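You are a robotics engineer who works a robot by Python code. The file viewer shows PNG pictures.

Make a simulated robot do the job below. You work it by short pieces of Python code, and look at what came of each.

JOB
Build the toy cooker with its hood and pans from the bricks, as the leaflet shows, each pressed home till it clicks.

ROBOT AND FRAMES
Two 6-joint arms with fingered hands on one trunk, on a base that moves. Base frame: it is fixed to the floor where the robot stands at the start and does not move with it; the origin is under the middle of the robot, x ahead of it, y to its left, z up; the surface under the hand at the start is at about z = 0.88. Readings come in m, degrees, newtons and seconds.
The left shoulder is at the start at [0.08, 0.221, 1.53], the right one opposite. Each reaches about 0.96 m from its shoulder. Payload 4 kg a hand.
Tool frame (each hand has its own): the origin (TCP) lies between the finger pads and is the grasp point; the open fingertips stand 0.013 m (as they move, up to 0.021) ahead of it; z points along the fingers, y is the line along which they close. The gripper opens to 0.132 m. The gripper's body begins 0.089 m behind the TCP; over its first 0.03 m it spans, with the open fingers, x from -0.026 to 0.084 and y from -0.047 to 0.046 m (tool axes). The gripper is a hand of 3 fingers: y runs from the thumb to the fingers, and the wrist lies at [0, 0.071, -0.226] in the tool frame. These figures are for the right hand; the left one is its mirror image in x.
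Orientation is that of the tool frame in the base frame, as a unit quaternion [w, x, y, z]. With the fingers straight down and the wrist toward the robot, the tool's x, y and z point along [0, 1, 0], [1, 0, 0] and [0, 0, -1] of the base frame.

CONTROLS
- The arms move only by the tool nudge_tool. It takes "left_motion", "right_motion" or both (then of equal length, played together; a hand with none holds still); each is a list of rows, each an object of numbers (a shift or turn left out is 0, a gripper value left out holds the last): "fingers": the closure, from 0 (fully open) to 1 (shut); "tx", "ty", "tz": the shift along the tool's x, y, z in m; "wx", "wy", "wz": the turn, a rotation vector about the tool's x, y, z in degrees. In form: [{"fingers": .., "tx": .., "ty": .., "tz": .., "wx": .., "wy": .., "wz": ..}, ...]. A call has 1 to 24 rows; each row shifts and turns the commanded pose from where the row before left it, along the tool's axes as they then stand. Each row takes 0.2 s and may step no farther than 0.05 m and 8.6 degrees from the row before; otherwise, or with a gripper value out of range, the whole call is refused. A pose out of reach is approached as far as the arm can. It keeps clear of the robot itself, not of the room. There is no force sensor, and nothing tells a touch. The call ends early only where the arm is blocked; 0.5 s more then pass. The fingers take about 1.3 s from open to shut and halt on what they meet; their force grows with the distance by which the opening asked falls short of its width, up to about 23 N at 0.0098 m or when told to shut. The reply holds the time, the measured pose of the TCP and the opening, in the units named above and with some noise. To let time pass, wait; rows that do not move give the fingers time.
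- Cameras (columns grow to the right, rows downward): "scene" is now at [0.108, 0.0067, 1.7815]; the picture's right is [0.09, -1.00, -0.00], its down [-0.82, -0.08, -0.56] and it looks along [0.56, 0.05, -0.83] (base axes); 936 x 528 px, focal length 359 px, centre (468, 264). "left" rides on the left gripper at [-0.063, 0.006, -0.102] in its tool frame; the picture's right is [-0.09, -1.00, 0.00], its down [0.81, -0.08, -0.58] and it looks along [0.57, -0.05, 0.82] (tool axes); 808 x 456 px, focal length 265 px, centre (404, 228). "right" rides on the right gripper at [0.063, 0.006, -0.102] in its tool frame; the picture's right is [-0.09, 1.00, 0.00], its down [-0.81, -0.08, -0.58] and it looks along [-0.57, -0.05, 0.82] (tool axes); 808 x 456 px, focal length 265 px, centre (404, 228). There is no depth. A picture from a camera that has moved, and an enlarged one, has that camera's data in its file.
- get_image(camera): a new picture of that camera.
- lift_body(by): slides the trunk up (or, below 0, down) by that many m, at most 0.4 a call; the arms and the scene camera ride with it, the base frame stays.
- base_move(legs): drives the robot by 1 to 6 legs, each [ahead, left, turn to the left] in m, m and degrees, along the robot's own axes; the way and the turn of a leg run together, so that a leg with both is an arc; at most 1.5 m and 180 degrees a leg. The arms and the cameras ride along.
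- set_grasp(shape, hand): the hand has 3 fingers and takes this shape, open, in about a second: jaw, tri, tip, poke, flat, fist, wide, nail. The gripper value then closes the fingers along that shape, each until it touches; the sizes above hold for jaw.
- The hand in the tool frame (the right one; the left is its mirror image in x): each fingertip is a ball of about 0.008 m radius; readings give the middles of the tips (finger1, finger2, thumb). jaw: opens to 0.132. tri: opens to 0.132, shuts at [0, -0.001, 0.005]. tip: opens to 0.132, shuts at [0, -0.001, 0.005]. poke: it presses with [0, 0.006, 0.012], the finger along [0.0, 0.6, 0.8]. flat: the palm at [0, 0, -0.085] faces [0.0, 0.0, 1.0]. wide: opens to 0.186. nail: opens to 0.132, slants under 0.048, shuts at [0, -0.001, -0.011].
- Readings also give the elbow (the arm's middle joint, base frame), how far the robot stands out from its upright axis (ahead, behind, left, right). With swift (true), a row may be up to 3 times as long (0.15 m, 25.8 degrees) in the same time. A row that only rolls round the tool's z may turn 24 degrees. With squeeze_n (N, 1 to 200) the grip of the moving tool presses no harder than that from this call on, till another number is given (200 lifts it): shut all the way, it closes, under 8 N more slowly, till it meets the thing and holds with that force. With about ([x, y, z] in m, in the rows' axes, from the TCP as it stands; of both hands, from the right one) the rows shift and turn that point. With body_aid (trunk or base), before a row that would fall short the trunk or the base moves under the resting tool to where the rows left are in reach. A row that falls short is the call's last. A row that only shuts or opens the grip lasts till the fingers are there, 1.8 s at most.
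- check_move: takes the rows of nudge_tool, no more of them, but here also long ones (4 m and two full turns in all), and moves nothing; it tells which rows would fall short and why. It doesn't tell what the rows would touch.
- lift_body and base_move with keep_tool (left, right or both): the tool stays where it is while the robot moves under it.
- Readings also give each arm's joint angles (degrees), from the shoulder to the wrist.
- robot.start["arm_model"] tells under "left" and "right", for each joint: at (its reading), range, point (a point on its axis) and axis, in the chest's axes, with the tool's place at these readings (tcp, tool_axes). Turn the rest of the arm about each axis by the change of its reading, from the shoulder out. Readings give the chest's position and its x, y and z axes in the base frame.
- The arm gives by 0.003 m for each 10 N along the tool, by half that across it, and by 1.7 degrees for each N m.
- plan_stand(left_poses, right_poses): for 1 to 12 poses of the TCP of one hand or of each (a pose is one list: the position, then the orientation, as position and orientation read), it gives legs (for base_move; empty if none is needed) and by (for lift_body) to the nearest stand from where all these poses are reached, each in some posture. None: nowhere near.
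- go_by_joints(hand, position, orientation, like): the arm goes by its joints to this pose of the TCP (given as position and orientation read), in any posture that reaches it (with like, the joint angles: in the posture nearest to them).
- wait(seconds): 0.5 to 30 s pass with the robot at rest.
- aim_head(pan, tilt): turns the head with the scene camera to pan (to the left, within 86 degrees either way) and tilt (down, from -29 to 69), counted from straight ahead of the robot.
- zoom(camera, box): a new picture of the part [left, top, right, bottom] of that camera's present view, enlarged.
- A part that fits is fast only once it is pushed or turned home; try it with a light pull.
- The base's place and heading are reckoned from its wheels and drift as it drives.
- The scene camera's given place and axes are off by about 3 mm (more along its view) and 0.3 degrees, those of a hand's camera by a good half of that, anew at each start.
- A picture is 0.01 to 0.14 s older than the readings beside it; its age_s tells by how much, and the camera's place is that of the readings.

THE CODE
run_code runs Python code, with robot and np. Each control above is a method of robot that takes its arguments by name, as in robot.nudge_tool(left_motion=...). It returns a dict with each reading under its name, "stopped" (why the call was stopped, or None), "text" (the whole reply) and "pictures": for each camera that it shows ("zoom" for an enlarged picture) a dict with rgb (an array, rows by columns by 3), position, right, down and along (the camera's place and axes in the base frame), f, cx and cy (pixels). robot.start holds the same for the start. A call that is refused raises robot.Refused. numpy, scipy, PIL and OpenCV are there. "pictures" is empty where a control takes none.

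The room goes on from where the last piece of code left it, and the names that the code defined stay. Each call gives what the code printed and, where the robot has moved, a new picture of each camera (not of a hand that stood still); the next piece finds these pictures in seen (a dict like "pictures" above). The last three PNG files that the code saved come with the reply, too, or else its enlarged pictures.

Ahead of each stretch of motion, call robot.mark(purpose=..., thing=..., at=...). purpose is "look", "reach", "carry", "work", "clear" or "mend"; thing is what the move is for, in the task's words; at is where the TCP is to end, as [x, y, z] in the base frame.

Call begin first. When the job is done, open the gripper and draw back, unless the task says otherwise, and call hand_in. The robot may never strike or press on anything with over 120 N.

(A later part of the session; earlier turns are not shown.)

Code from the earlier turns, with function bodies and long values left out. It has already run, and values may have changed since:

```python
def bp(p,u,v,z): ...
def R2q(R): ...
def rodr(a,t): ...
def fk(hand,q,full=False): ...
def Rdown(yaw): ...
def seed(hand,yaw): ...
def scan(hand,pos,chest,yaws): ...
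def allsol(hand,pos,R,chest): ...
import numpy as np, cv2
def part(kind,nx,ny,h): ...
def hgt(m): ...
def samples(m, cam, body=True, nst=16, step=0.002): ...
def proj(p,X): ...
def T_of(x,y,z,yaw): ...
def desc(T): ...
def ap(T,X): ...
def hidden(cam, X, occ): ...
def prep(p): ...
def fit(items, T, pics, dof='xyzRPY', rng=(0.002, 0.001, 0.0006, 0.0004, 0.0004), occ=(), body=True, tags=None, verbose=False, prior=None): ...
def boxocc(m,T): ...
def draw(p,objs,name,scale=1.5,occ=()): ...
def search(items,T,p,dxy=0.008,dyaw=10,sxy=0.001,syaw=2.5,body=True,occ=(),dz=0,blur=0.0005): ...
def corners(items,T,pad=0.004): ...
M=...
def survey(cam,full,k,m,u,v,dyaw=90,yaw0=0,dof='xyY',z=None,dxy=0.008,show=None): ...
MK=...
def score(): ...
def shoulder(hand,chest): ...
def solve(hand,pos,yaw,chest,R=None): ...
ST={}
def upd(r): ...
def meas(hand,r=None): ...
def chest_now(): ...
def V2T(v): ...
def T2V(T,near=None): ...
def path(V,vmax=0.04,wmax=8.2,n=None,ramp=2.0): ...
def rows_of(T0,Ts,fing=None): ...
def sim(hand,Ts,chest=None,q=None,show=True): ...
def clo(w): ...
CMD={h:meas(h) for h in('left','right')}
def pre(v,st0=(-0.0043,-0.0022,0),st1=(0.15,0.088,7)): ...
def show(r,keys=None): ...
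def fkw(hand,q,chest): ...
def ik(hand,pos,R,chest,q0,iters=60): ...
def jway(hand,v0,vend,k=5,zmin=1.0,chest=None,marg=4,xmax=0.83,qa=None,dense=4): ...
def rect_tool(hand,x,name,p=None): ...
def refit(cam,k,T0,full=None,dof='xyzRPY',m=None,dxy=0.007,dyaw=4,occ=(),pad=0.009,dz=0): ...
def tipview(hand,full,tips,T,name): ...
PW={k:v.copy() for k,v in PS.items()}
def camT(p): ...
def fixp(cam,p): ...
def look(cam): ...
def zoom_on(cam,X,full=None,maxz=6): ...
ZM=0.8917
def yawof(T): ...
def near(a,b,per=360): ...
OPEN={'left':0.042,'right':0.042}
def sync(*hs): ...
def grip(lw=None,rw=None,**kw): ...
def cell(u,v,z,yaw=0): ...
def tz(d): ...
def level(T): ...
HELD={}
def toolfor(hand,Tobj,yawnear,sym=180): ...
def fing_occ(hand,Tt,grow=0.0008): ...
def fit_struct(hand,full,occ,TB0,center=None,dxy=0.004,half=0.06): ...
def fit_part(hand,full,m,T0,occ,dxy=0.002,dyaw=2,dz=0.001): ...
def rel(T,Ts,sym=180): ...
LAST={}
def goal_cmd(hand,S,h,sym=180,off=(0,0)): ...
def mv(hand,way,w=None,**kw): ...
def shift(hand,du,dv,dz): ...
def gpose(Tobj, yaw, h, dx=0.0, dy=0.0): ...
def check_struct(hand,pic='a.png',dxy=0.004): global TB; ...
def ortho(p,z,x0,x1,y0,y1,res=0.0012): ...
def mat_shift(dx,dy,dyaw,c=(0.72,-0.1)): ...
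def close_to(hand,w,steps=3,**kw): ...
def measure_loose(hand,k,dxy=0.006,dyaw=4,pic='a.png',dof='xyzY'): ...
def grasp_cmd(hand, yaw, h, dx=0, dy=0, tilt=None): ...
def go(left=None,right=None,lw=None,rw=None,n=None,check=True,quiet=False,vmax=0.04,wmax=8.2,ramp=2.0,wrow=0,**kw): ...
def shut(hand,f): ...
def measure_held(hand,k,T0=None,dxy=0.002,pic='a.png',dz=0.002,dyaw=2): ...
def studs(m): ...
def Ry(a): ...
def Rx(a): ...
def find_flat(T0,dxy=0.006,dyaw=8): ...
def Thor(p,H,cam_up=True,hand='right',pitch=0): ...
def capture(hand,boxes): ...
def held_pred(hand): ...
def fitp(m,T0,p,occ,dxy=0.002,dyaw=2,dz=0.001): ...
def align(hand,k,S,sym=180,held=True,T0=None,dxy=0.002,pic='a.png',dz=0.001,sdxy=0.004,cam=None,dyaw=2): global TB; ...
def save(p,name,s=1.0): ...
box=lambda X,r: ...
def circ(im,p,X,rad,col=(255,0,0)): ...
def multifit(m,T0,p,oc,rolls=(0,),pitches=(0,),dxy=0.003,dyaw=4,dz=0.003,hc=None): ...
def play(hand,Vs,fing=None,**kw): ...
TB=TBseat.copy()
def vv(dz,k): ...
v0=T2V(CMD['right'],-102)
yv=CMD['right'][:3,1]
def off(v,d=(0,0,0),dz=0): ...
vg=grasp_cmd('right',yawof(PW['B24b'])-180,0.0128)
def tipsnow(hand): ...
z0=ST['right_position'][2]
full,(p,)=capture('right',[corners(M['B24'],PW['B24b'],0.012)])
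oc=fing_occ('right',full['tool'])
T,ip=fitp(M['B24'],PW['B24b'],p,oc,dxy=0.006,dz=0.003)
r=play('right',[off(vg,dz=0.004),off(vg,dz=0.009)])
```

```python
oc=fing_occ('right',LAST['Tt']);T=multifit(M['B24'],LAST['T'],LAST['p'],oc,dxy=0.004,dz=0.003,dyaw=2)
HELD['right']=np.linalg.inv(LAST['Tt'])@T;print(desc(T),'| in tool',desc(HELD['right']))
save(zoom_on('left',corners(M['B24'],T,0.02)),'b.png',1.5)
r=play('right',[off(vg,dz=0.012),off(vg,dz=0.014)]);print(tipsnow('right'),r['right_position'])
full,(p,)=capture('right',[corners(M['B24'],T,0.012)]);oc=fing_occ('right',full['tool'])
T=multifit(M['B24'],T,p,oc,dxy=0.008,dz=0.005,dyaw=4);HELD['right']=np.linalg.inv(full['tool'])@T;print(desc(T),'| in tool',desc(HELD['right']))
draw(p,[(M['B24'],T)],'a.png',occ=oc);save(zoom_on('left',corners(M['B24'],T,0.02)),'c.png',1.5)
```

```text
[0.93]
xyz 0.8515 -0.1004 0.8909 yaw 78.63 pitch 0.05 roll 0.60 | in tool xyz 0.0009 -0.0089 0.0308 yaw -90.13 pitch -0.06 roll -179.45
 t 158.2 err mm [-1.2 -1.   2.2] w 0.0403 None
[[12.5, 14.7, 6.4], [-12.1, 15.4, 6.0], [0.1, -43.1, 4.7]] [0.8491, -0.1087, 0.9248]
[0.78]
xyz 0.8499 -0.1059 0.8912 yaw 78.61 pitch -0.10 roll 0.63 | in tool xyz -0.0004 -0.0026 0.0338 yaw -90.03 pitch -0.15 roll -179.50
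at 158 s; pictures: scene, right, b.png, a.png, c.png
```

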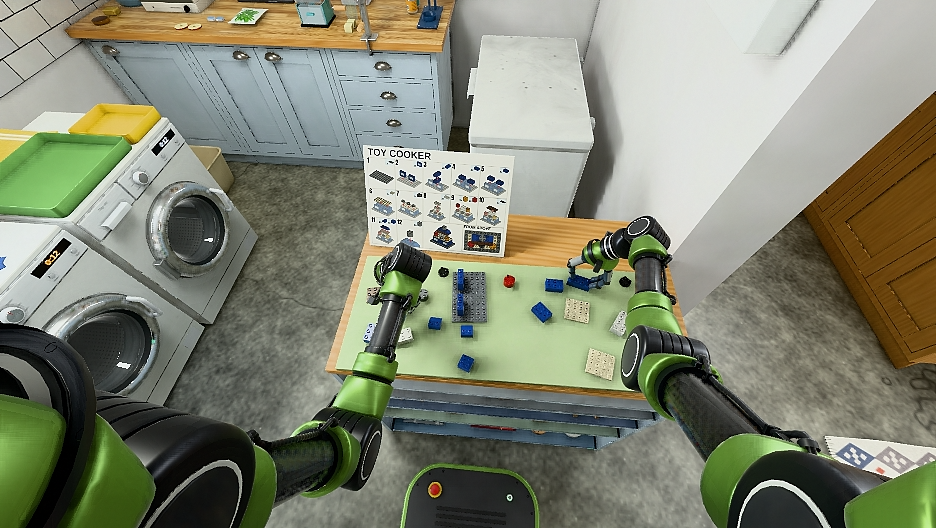

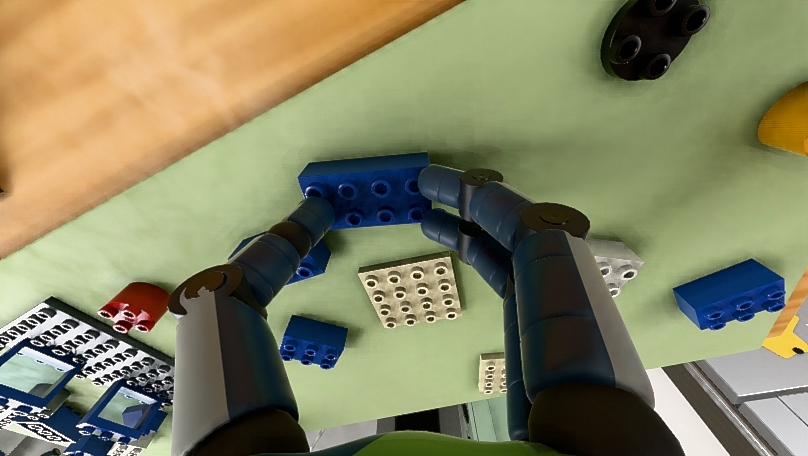

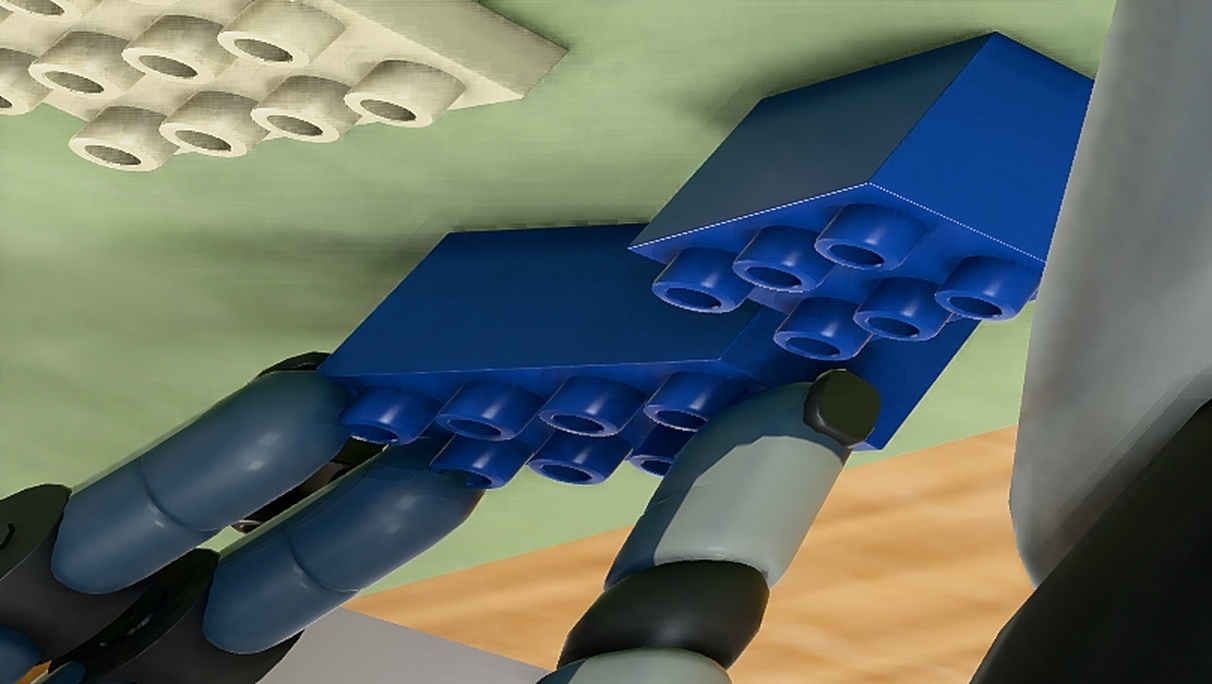

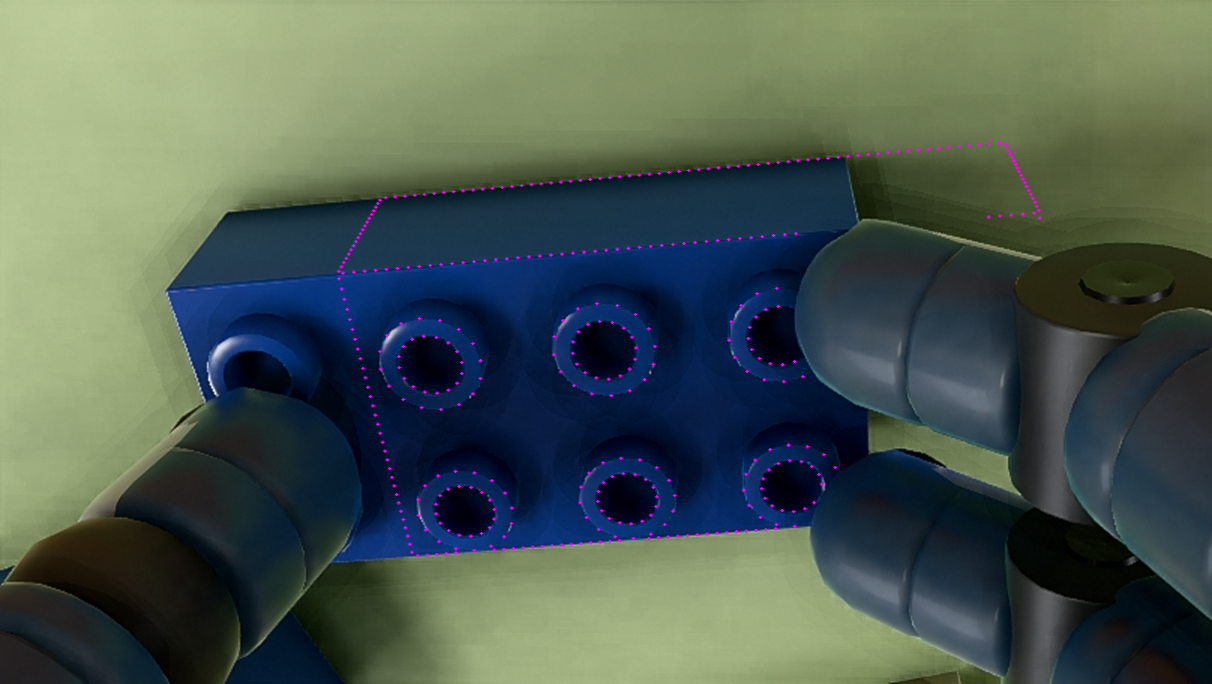

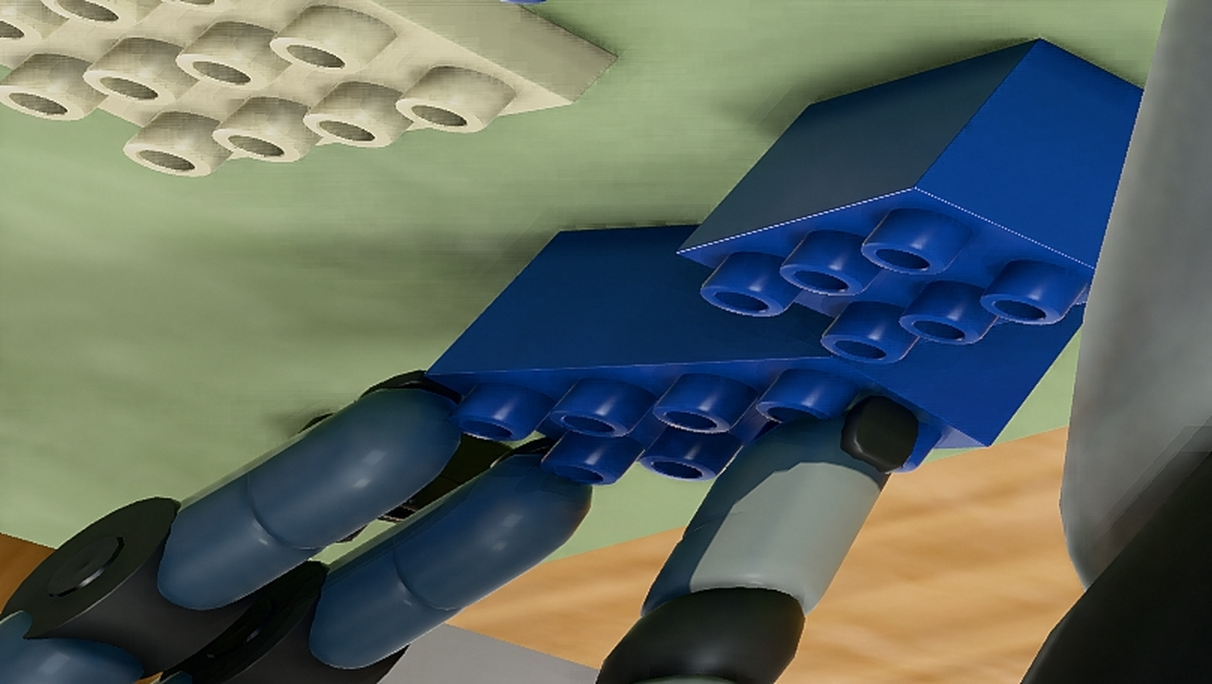

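```python
T=T@T_of(0.016,0,0,0);PW['B24b']=level(T);v0=T2V(CMD['right'],-102);yv=CMD['right'][:3,1]
robot.mark(purpose='mend',thing='blue 2x4 brick',at=[float(x) for x in off(v0,-0.018*yv,-0.015)[:3]])
r=play('right',[off(v0,0*yv,0.004),off(v0,-0.006*yv,0.007),off(v0,-0.018*yv,0.007)],[clo(0.044),None,clo(0.075)],squeeze_n=200);OPEN['right']=0.075
measure_loose('right','B24b',dxy=0.007,pic=None)
vg=grasp_cmd('right',yawof(PW['B24b'])-180,0.0108)
play('right',[off(vg,dz=0.02),off(vg,dz=0.012),off(vg,dz=0.005),vg])
def inhand(hand,k,T0,pic=None,dxy=0.003,dz=0.003,m=None):
    m=M[MK[k]] if m is None else m
    full,(p,)=capture(hand,[corners(m,T0,0.012)]);oc=fing_occ(hand,full['tool'])
    T,ip=fitp(m,T0,p,oc,dxy=dxy,dz=dz);HELD[hand]=np.linalg.inv(full['tool'])@T;LAST.update(T=T,Tt=full['tool'],full=full,p=p,oc=oc)
    print(' world',desc(T),'| tool',desc(HELD[hand]),'inl %.2f'%ip['inl'],tipsnow(hand))
    if pic: draw(p,[(m,T)],pic,occ=oc)
    return T
T=inhand('right','B24b',PW['B24b'])
for w in (0.063,0.059):
    close_to('right',w,1);T=inhand('right','B24b',T,'a.png')
```

```text
t 159.4 err mm [ 0.4  1.2 -0.5] w 0.0745 None
right B24b xyz 0.8519 -0.0852 0.8916 yaw 75.54 pitch 0.00 roll 0.00 {'n': 393, 'inl': 0.198, 'rms': 0.052} 0.07
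  in tool: xyz -0.0029 -0.0037 0.0391 yaw -87.03 pitch -0.00 roll 179.89
 t 160.5 err mm [-0.5 -0.6  1.4] w 0.0748 None
 world xyz 0.8543 -0.0861 0.8909 yaw 74.61 pitch -1.26 roll -1.54 | tool xyz 0.0021 -0.0010 0.0161 yaw -88.97 pitch 1.16 roll 178.25 inl 0.22 [[11.7, 45.7, 5.4], [-11.9, 44.4, 5.5], [0.1, -45.9, 3.3]]
 t 161.6 w 0.0619 tips [[0.0123, 0.0391, 0.0054], [-0.012, 0.0388, 0.0052], [0.0001, -0.0402, 0.0041]] gap 0.0621 None
 world xyz 0.8537 -0.0890 0.8924 yaw 77.69 pitch 0.39 roll -2.17 | tool xyz 0.0024 0.0020 0.0145 yaw -92.06 pitch -0.50 roll 177.67 inl 0.22 [[12.3, 39.1, 5.4], [-12.0, 38.8, 5.2], [0.1, -40.2, 4.1]]
 t 162.4 w 0.0585 tips [[0.0122, 0.0368, 0.0052], [-0.0114, 0.0374, 0.0048], [0.0, -0.038, 0.0045]] gap 0.0581 None
 world xyz 0.8565 -0.0918 0.8909 yaw 78.19 pitch -1.96 roll -2.09 | tool xyz 0.0058 0.0040 0.0160 yaw -92.56 pitch 1.85 roll 177.75 inl 0.21 [[12.2, 36.8, 5.2], [-11.4, 37.4, 4.8], [0.0, -38.0, 4.5]]
at 162 s; pictures: scene, right, a.png
```

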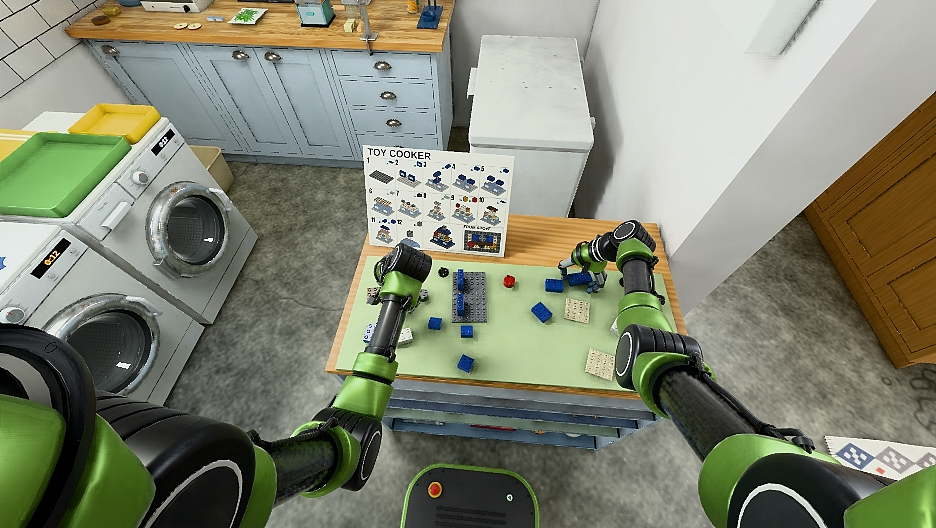

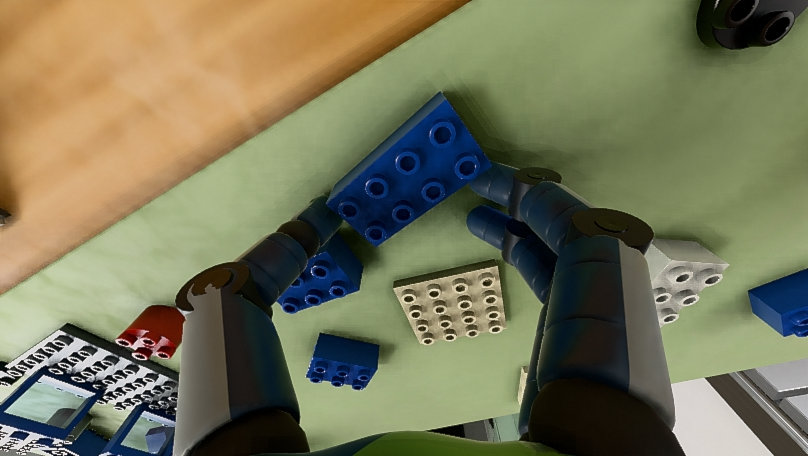

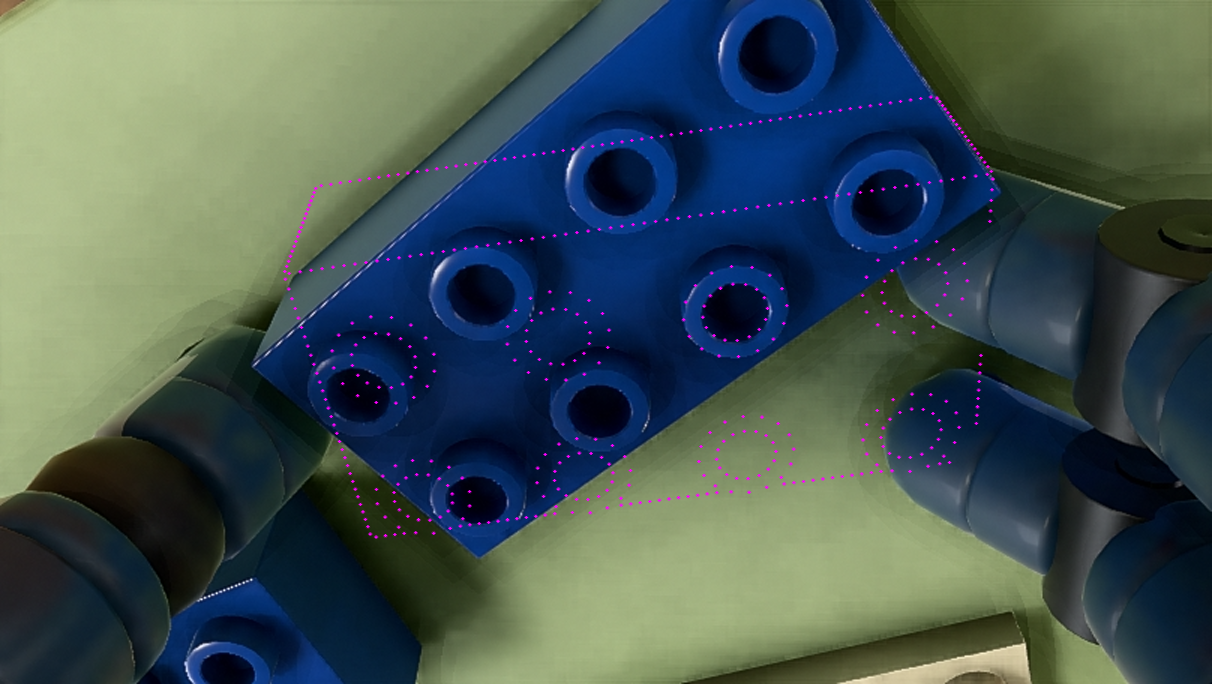

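```python
full,(p,)=capture('right',[corners(M['B24'],T,0.03)]);oc=fing_occ('right',full['tool'])
X=bp(full,407,178,ZM+0.022);res=[]
for yw in (100,110,120):
    for b in (0,-8,8):
        T0=T_of(X[0],X[1],ZM+(0.004 if b else 0),yw)@Ry(b)
        Tq,s_=search(M['B24'],T0,p,dxy=0.008,dyaw=6,sxy=0.001,syaw=2,occ=oc,dz=0.002)
        Tq,i=fit(M['B24'],Tq,[p],occ=oc,rng=(0.0012,0.0008,0.0005,0.0004,0.0003));res.append((i['inl'],Tq))
res.sort(key=lambda x:-x[0]);print([round(x[0],2) for x in res]);T=res[0][1];print(desc(T),'|',desc(np.linalg.inv(full['tool'])@T))
draw(p,[(M['B24'],T)],'a.png',occ=oc);save(zoom_on('left',corners(M['B24'],T,0.02)),'c.png',1.5);save(zoom_on('scene',corners(M['B24'],T,0.02)),'b.png')
```

```text
[0.87, 0.87, 0.86, 0.84, 0.84, 0.37, 0.31, 0.29, 0.27]
xyz 0.8662 -0.0915 0.8909 yaw 110.82 pitch -0.32 roll 0.22 | xyz 0.0151 0.0013 0.0159 yaw -125.18 pitch 0.13 roll -179.85
at 162 s; pictures: a.png, c.png, b.png
```

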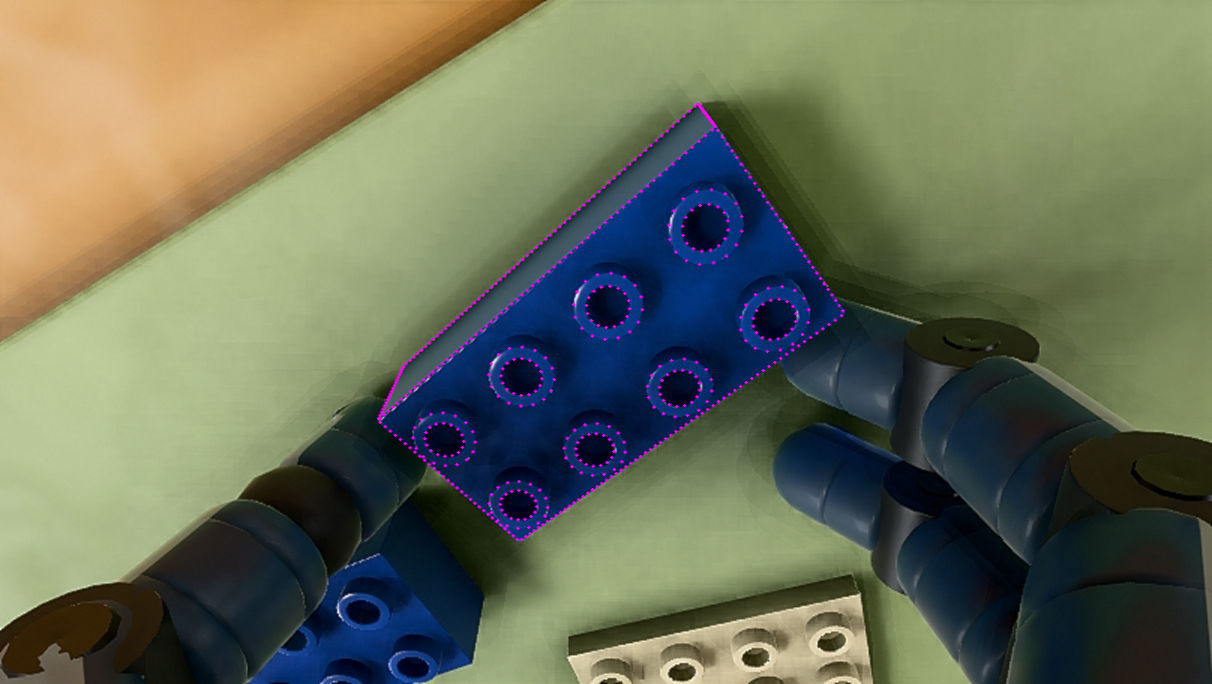

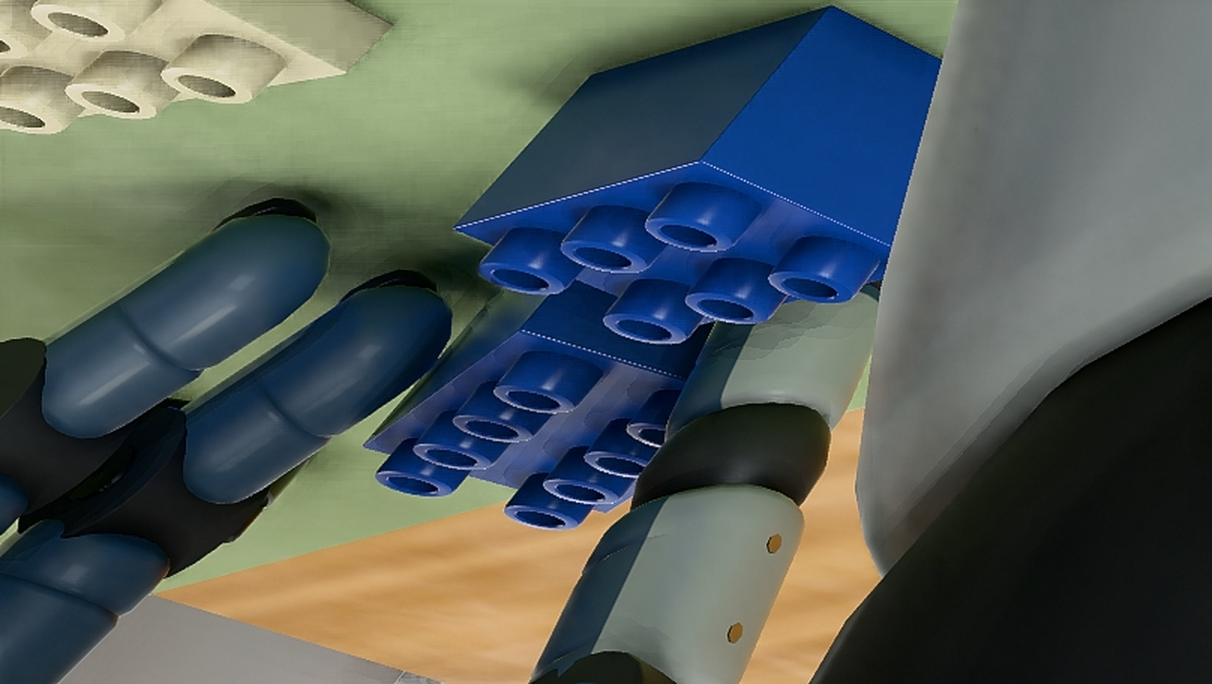

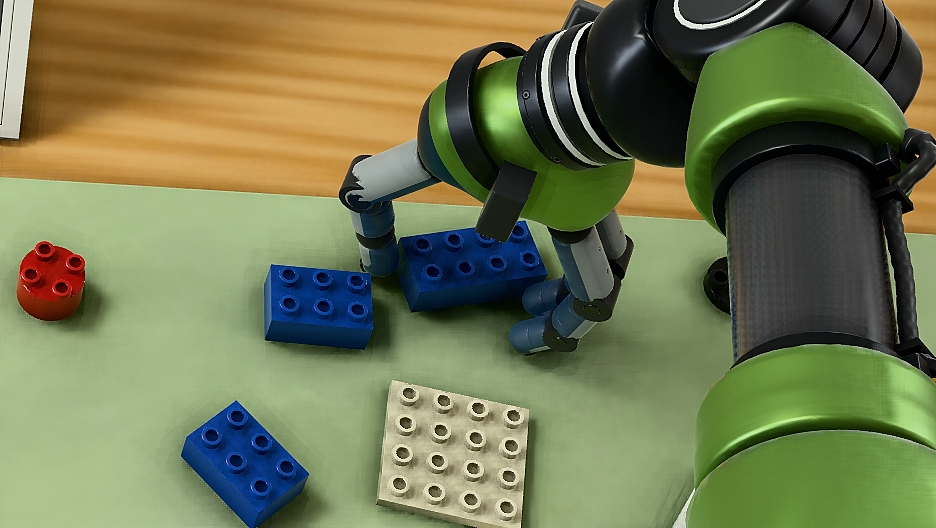

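```python
PW['B24b']=level(T);v0=T2V(CMD['right'],-102);a=PW['B24b'][:3,0]
PW['B23a'],p=refit('scene','B23a',PW['B23a'],dof='xyY',dxy=0.008);
Tn=PW['B24b']@T_of(-0.016,0,0,0);vh=gpose(Tn,yawof(Tn)-180,0.036)
print(solve('right',gpose(Tn,vh[3],0.01)[:3],vh[3],chest_now()))
robot.mark(purpose='mend',thing='blue 2x4 brick',at=[float(x) for x in vh[:3]])
v1=off(v0,-0.016*a,0.002)
play('right',[off(v0,-0.004*a,0.0015),off(v0,-0.010*a,0.002),v1,v1,v1,off(v1,dz=0.004),off(v1,dz=0.018)],[None]*4+[clo(0.075),None,None]);OPEN['right']=0.075
mv('right',[off(v1,dz=0.024)*0.75+0.25*off(vh,dz=0.002),vh])
def need(ok,msg='poor fit'):
    if not ok: raise RuntimeError(msg)
def loose(hand,k,dxy=0.007,dyaw=6,pic='a.png',zb=None,minl=0.55,m=None):
    m=M[MK[k]] if m is None else m;T0=PW[k].copy();T0[2,3]=ZM-0.0005 if zb is None else zb
    full,(p,)=capture(hand,[corners(m,T0,0.006+dxy)]);oc=fing_occ(hand,full['tool'])
    T,s_=search(m,T0,p,dxy=dxy,dyaw=dyaw,sxy=0.001,syaw=2,occ=oc,dz=0.001)
    T,i=fit(m,T,[p],dof='xyzY',rng=(0.001,0.0007,0.0005,0.0004,0.0003),occ=oc)
    LAST.update(T=T,Tt=full['tool'],full=full,p=p,oc=oc)
    if pic: draw(p,[(m,T)],pic,occ=oc)
    print(' ',k,desc(T),'| tool',desc(np.linalg.inv(full['tool'])@T),'inl %.2f'%i['inl']);need(i['inl']>minl);PW[k]=T;return T
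PW['B24b']=Tn;loose('right','B24b',dxy=0.008,dyaw=14)
```

```text
scene B23a xyz 0.8294 -0.0233 0.8880 yaw -84.38 pitch 0.00 roll 0.00 {'n': 331, 'inl': 0.798, 'rms': 0.06} 0.76
(array([ 11.24299112,  51.39360666,  12.10214322,  35.67718312, -80.81392398,  53.16444026]), np.float64(-19.744533043236615))
 t 164.7 err mm [-1.9  0.2  0.2] w 0.0744 None
right hand would fall short: row 5 (row 5: the arm is stretched; short by 0.003 m and 4.0 degrees; the last pose is in reach with the trunk moved by -0.15 m; with body_aid the robot looks for a place from which the rows are in reach)
right fingertips at the last pose, as now bent (base frame): [[0.899, -0.144, 0.929], [0.877, -0.153, 0.929], [0.855, -0.063, 0.93]]
Traceback (most recent call last):
  File "code109", line 9, in <module>
    mv('right',[off(v1,dz=0.024)*0.75+0.25*off(vh,dz=0.002),vh])
    ~~^^^^^^^^^^^^^^^^^^^^^^^^^^^^^^^^^^^^^^^^^^^^^^^^^^^^^^^^^^
  File "code34", line 7, in mv
    return go(**{hand:way,hand[0]+'w':w},**kw)
  File "code49", line 18, in go
    if 'every row is in reach' not in ck: print(ck);raise RuntimeError('not in reach')
                                                    ^^^^^^^^^^^^^^^^^^^^^^^^^^^^^^^^^^
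RuntimeError: not in reach
at 165 s; pictures: scene, right, 530_zoom.png
```

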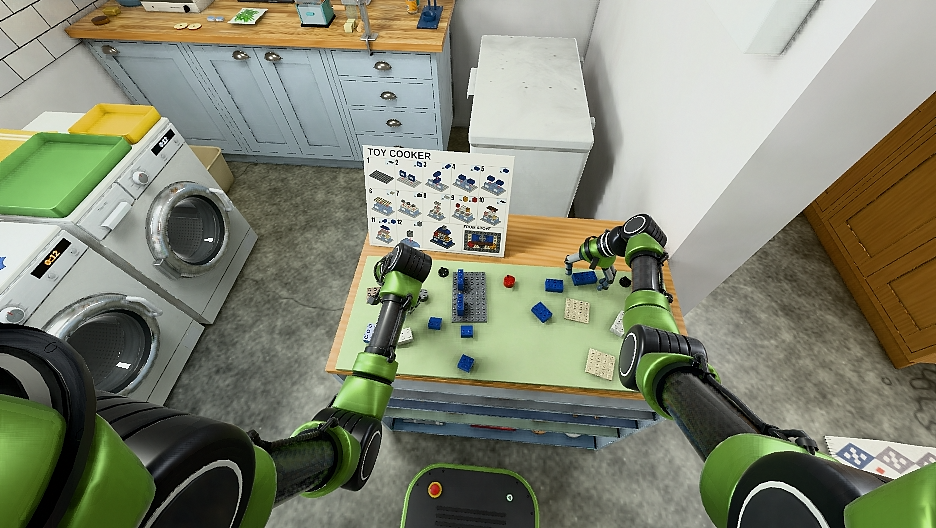

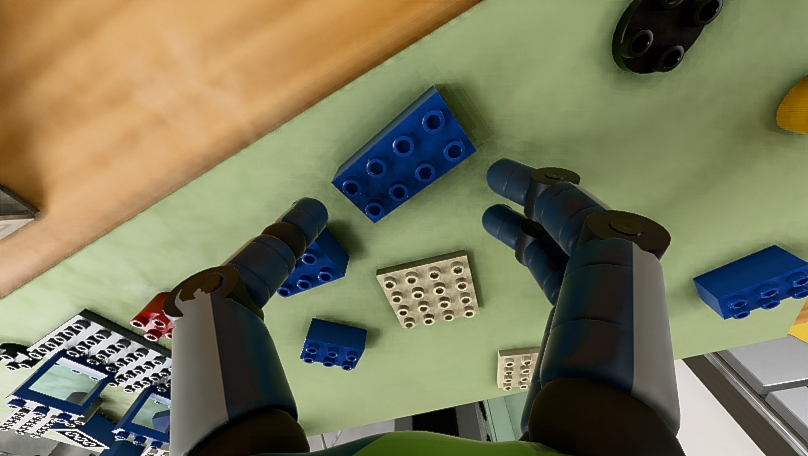

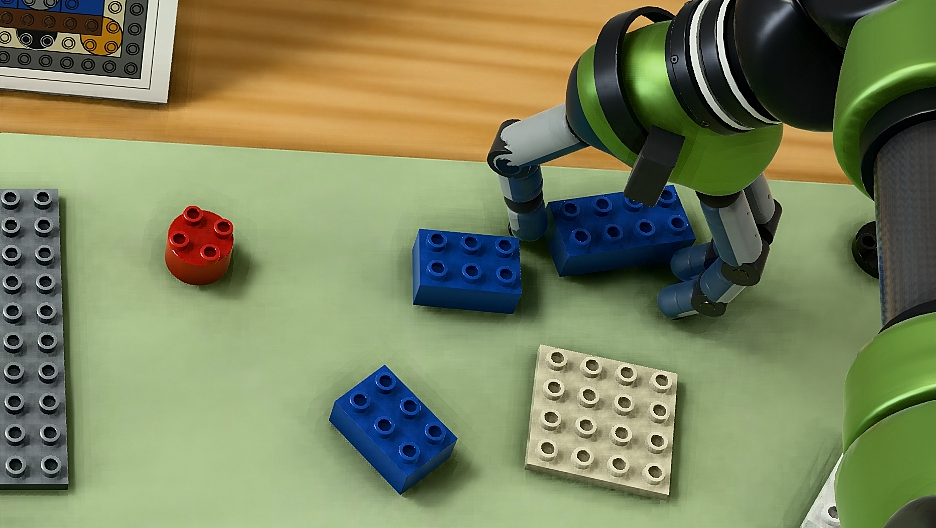

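```python
def need(ok,msg='poor fit'):
    if not ok: raise RuntimeError(msg)
def loose(hand,k,dxy=0.007,dyaw=6,pic='a.png',zb=None,minl=0.55,m=None):
    m=M[MK[k]] if m is None else m;T0=PW[k].copy();T0[2,3]=ZM-0.0005 if zb is None else zb
    full,(p,)=capture(hand,[corners(m,T0,0.006+dxy)]);oc=fing_occ(hand,full['tool'])
    T,s_=search(m,T0,p,dxy=dxy,dyaw=dyaw,sxy=0.001,syaw=2,occ=oc,dz=0.001)
    T,i=fit(m,T,[p],dof='xyzY',rng=(0.001,0.0007,0.0005,0.0004,0.0003),occ=oc)
    LAST.update(T=T,Tt=full['tool'],full=full,p=p,oc=oc)
    if pic: draw(p,[(m,T)],pic,occ=oc)
    print(' ',k,desc(T),'| tool',desc(np.linalg.inv(full['tool'])@T),'inl %.2f'%i['inl']);need(i['inl']>minl);PW[k]=T;return T
PW['B24b']=Tn;T=loose('right','B24b',dxy=0.008,dyaw=14)
ch=chest_now()
for dz in (0,-0.03,-0.05,-0.07,-0.1):
    c=(ch[0],ch[1],ch[2]+dz,ch[3]);o=[]
    for z in (0.907,0.94): o.append(round(solve('right',np.r_[T[:2,3],z],yawof(T)-180,c)[1]))
    for u in (2,4.5,7):
        P=(TB@cell(u,3,0))[:2,3];o.append([round(solve('right',np.r_[P,z],-78,c)[1]) for z in (0.91,0.97)])
    print(dz,o)
```

```text
B24b xyz 0.8704 -0.1025 0.8909 yaw 109.57 pitch 0.00 roll 0.00 | tool xyz 0.0153 -0.0005 0.0356 yaw -123.98 pitch -0.19 roll 179.96 inl 0.87
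0 [-18, -6, [2, 22], [22, 32], [32, 31]]
-0.03 [-7, 8, [15, 27], [28, 29], [35, 27]]
-0.05 [-1, 14, [20, 29], [31, 27], [32, 24]]
-0.07 [10, 13, [24, 28], [32, 24], [29, 22]]
-0.1 [13, 8, [28, 24], [28, 21], [26, 18]]
at 165 s; pictures: a.png
```

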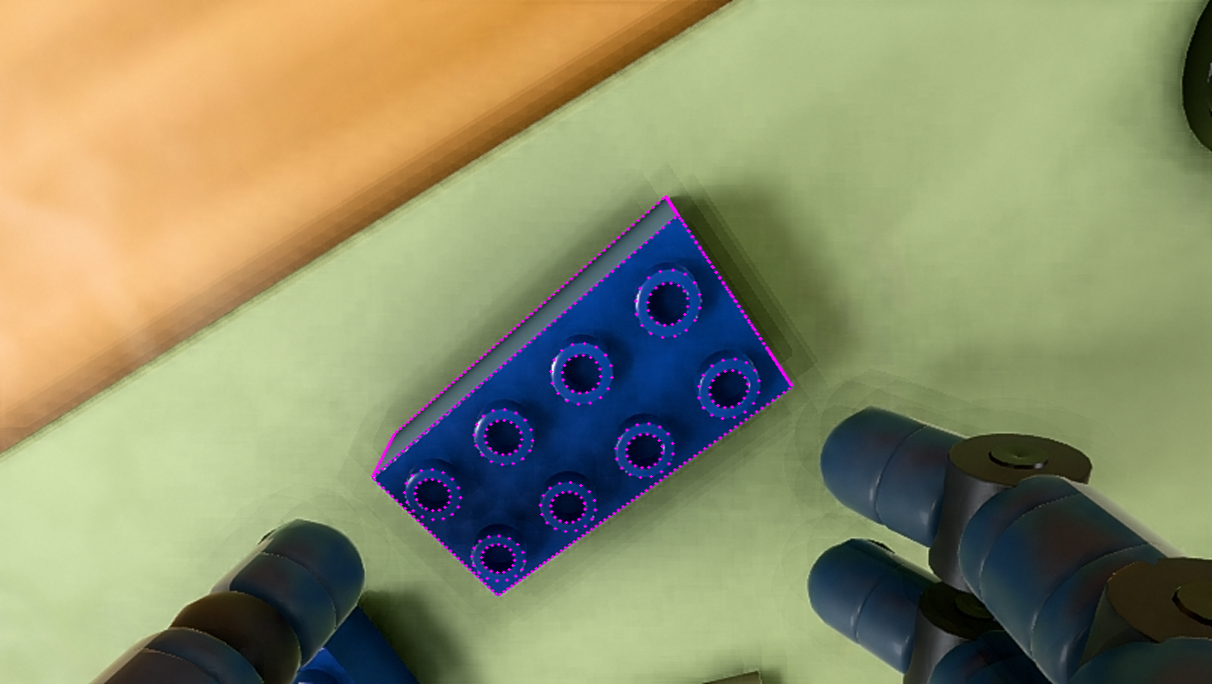

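```python
vh=gpose(T,yawof(T)-180,0.036)
robot.mark(purpose='reach',thing='blue 2x4 brick',at=[float(x) for x in vh[:3]])
r=upd(robot.lift_body(by=-0.075,keep_tool='both'));print(r['stopped'],r['clock'],r['chest position'],T2V(meas('right')),T2V(meas('left')))
sync();v0=T2V(CMD['right'],-102)
mv('right',[off(v0,dz=0.014)*0.85+0.15*off(vh,dz=0.008),vh])
T=loose('right','B24b')
```

```text
None 166.5 [0.1663, 0.0896, 1.4568] [   0.8559       -0.1005        0.927      -104.36375707    0.02865676    0.22742008] [   0.6722        0.3788        0.9459     -113.06924131   -0.24741839   -0.06643642]
 t 168.2 right 6 rows; meas [  0.8715  -0.103    0.9321 -70.5481  -0.0936  -0.1323] err mm [ 1.1 -0.5 -0.6] w 0.0744 chest z 1.4567
  B24b xyz 0.8707 -0.1052 0.8908 yaw 109.63 pitch 0.00 roll 0.00 | tool xyz -0.0012 0.0008 0.0409 yaw -90.26 pitch -0.18 roll -179.88 inl 0.87
at 168 s; pictures: scene, right, a.png
```

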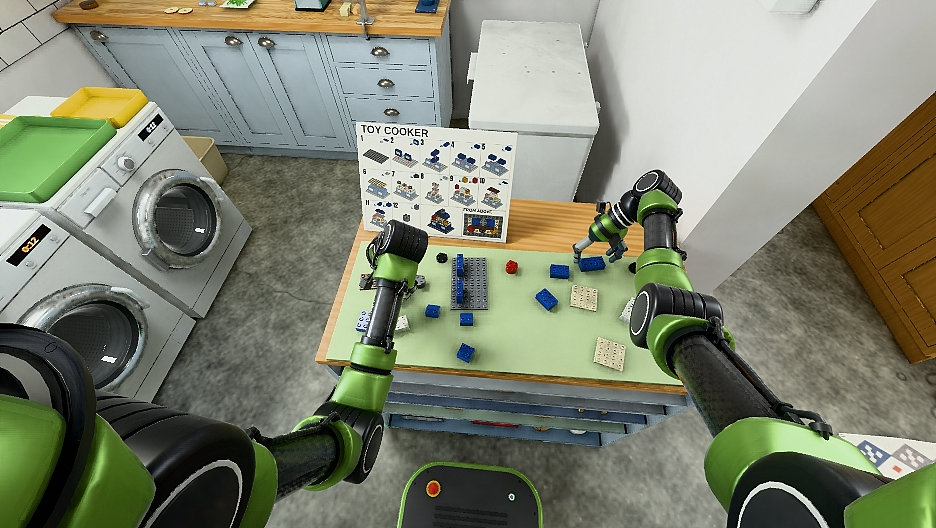

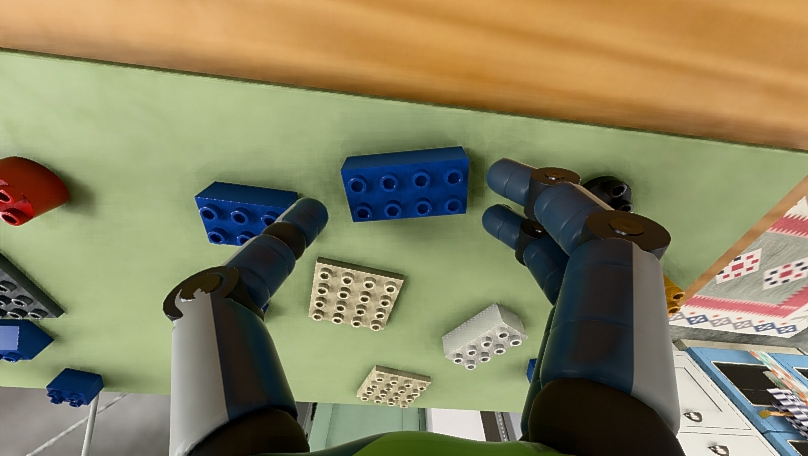

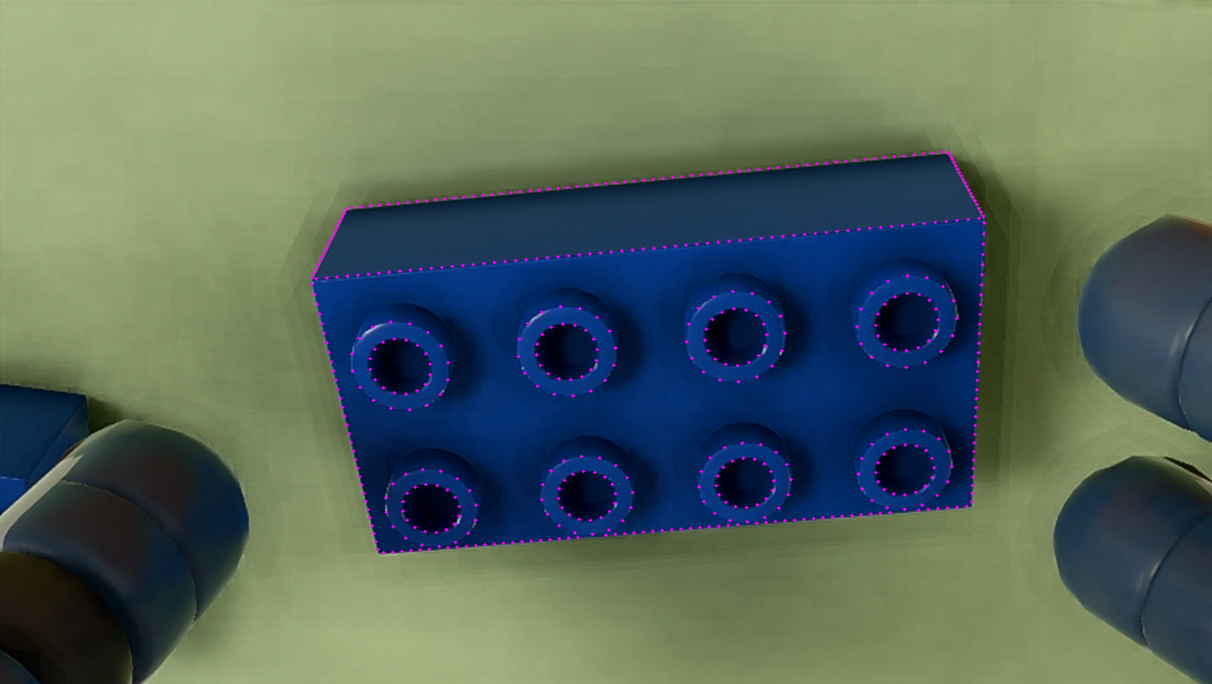

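```python
def inhand(hand,k,T0,pic=None,dxy=0.003,dz=0.003,m=None,minl=0.55,dyaw=2):
    m=M[MK[k]] if m is None else m
    full,(p,)=capture(hand,[corners(m,T0,0.012)]);oc=fing_occ(hand,full['tool'])
    T,ip=fitp(m,T0,p,oc,dxy=dxy,dz=dz,dyaw=dyaw);LAST.update(T=T,Tt=full['tool'],full=full,p=p,oc=oc)
    H=np.linalg.inv(full['tool'])@T
    print(' world',desc(T),'| tool',desc(H),'inl %.2f'%ip['inl'],tipsnow(hand))
    if pic: draw(p,[(m,T)],pic,occ=oc)
    need(ip['inl']>minl);HELD[hand]=H
    return T
vg=grasp_cmd('right',yawof(T)-180,0.0112)
play('right',[off(vg,dz=0.02),off(vg,dz=0.012),off(vg,dz=0.005),vg])
T=inhand('right','B24b',T)
for w in (0.0635,0.0595):
    close_to('right',w,1);T=inhand('right','B24b',T,'a.png')
```

```text
t 170.4 err mm [ 1.4 -0.8 -0.6] w 0.0744 None
 world xyz 0.8694 -0.1048 0.8912 yaw 109.67 pitch 0.04 roll 0.46 | tool xyz -0.0005 0.0008 0.0173 yaw -89.73 pitch 0.36 roll -179.45 inl 0.89 [[11.3, 44.7, 5.0], [-11.5, 45.0, 4.7], [-0.1, -45.7, 4.0]]
 t 171.5 w 0.0636 tips [[0.0114, 0.0391, 0.0049], [-0.0116, 0.04, 0.0053], [0.0002, -0.0409, 0.004]] gap 0.0634 None
 world xyz 0.8690 -0.1038 0.8912 yaw 109.62 pitch 0.09 roll 0.47 | tool xyz -0.0003 -0.0002 0.0171 yaw -89.69 pitch 0.32 roll -179.46 inl 0.87 [[11.4, 39.1, 4.9], [-11.6, 40.0, 5.3], [0.2, -40.9, 4.0]]
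 t 172.6 w 0.0582 tips [[0.0119, 0.0379, 0.0049], [-0.0121, 0.0377, 0.0051], [-0.0001, -0.0367, 0.0046]] gap 0.0575 None
 world xyz 0.8706 -0.1051 0.8908 yaw 109.94 pitch 0.08 roll 0.62 | tool xyz -0.0003 0.0004 0.0191 yaw -90.08 pitch 0.41 roll -179.38 inl 0.90 [[11.9, 37.9, 4.9], [-12.1, 37.7, 5.1], [-0.1, -36.7, 4.6]]
at 173 s; pictures: scene, right, a.png
```

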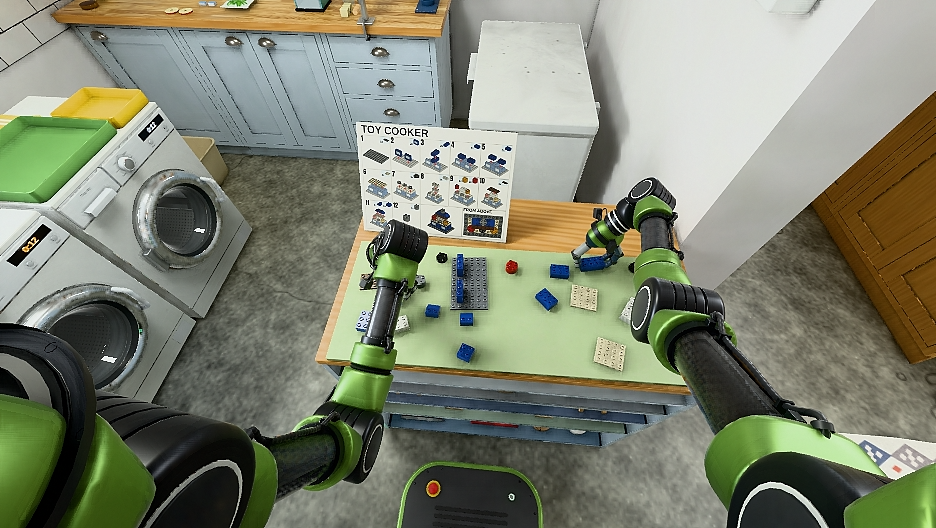

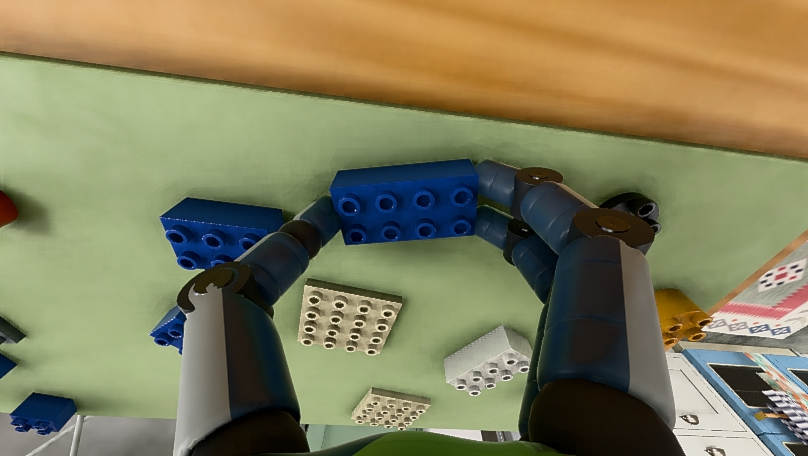

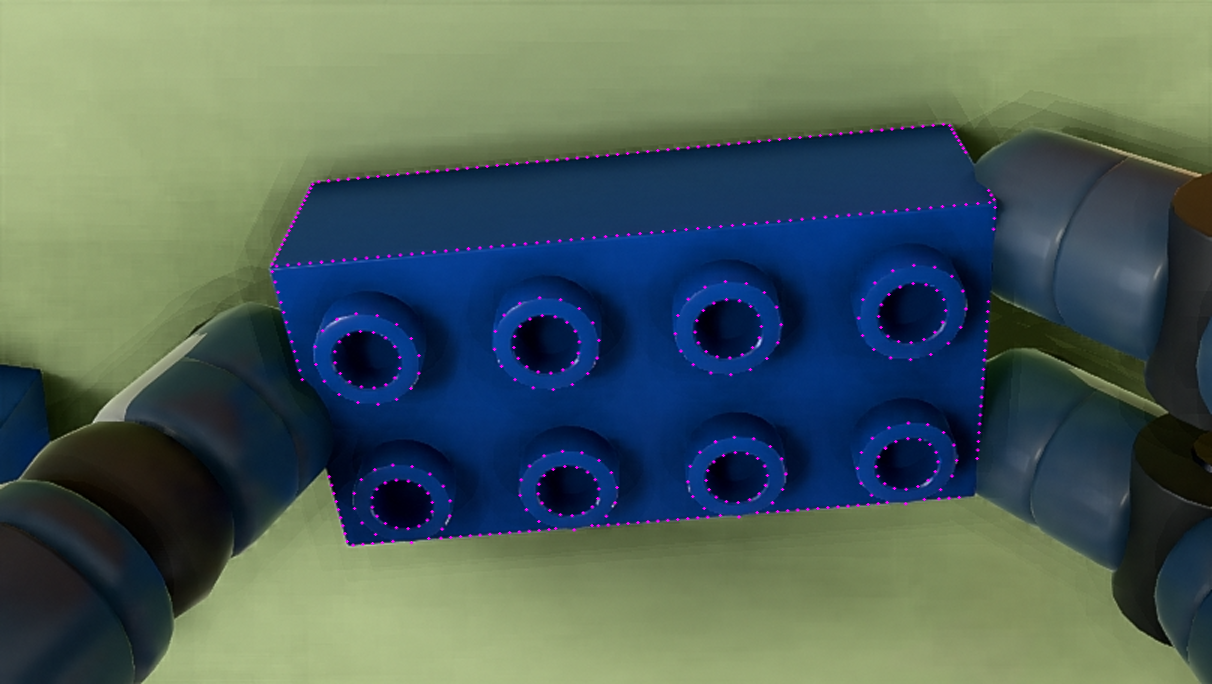

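```python
r=play('right',[off(vg,dz=0.0017),off(vg,dz=0.0033),off(vg,dz=0.005)])
T=inhand('right','B24b',T,'a.png',dz=0.004,dxy=0.005)
```

```text
t 173.6 err mm [ 0.2  1.4 -0.4] w 0.0598 None
 world xyz 0.8694 -0.1017 0.8916 yaw 109.93 pitch 0.02 roll 0.62 | tool xyz -0.0004 -0.0001 0.0220 yaw -90.10 pitch 0.37 roll -179.43 inl 0.92 [[11.9, 37.9, 4.9], [-12.1, 37.7, 5.1], [0.0, -38.5, 3.9]]
at 174 s; pictures: scene, right, a.png
```

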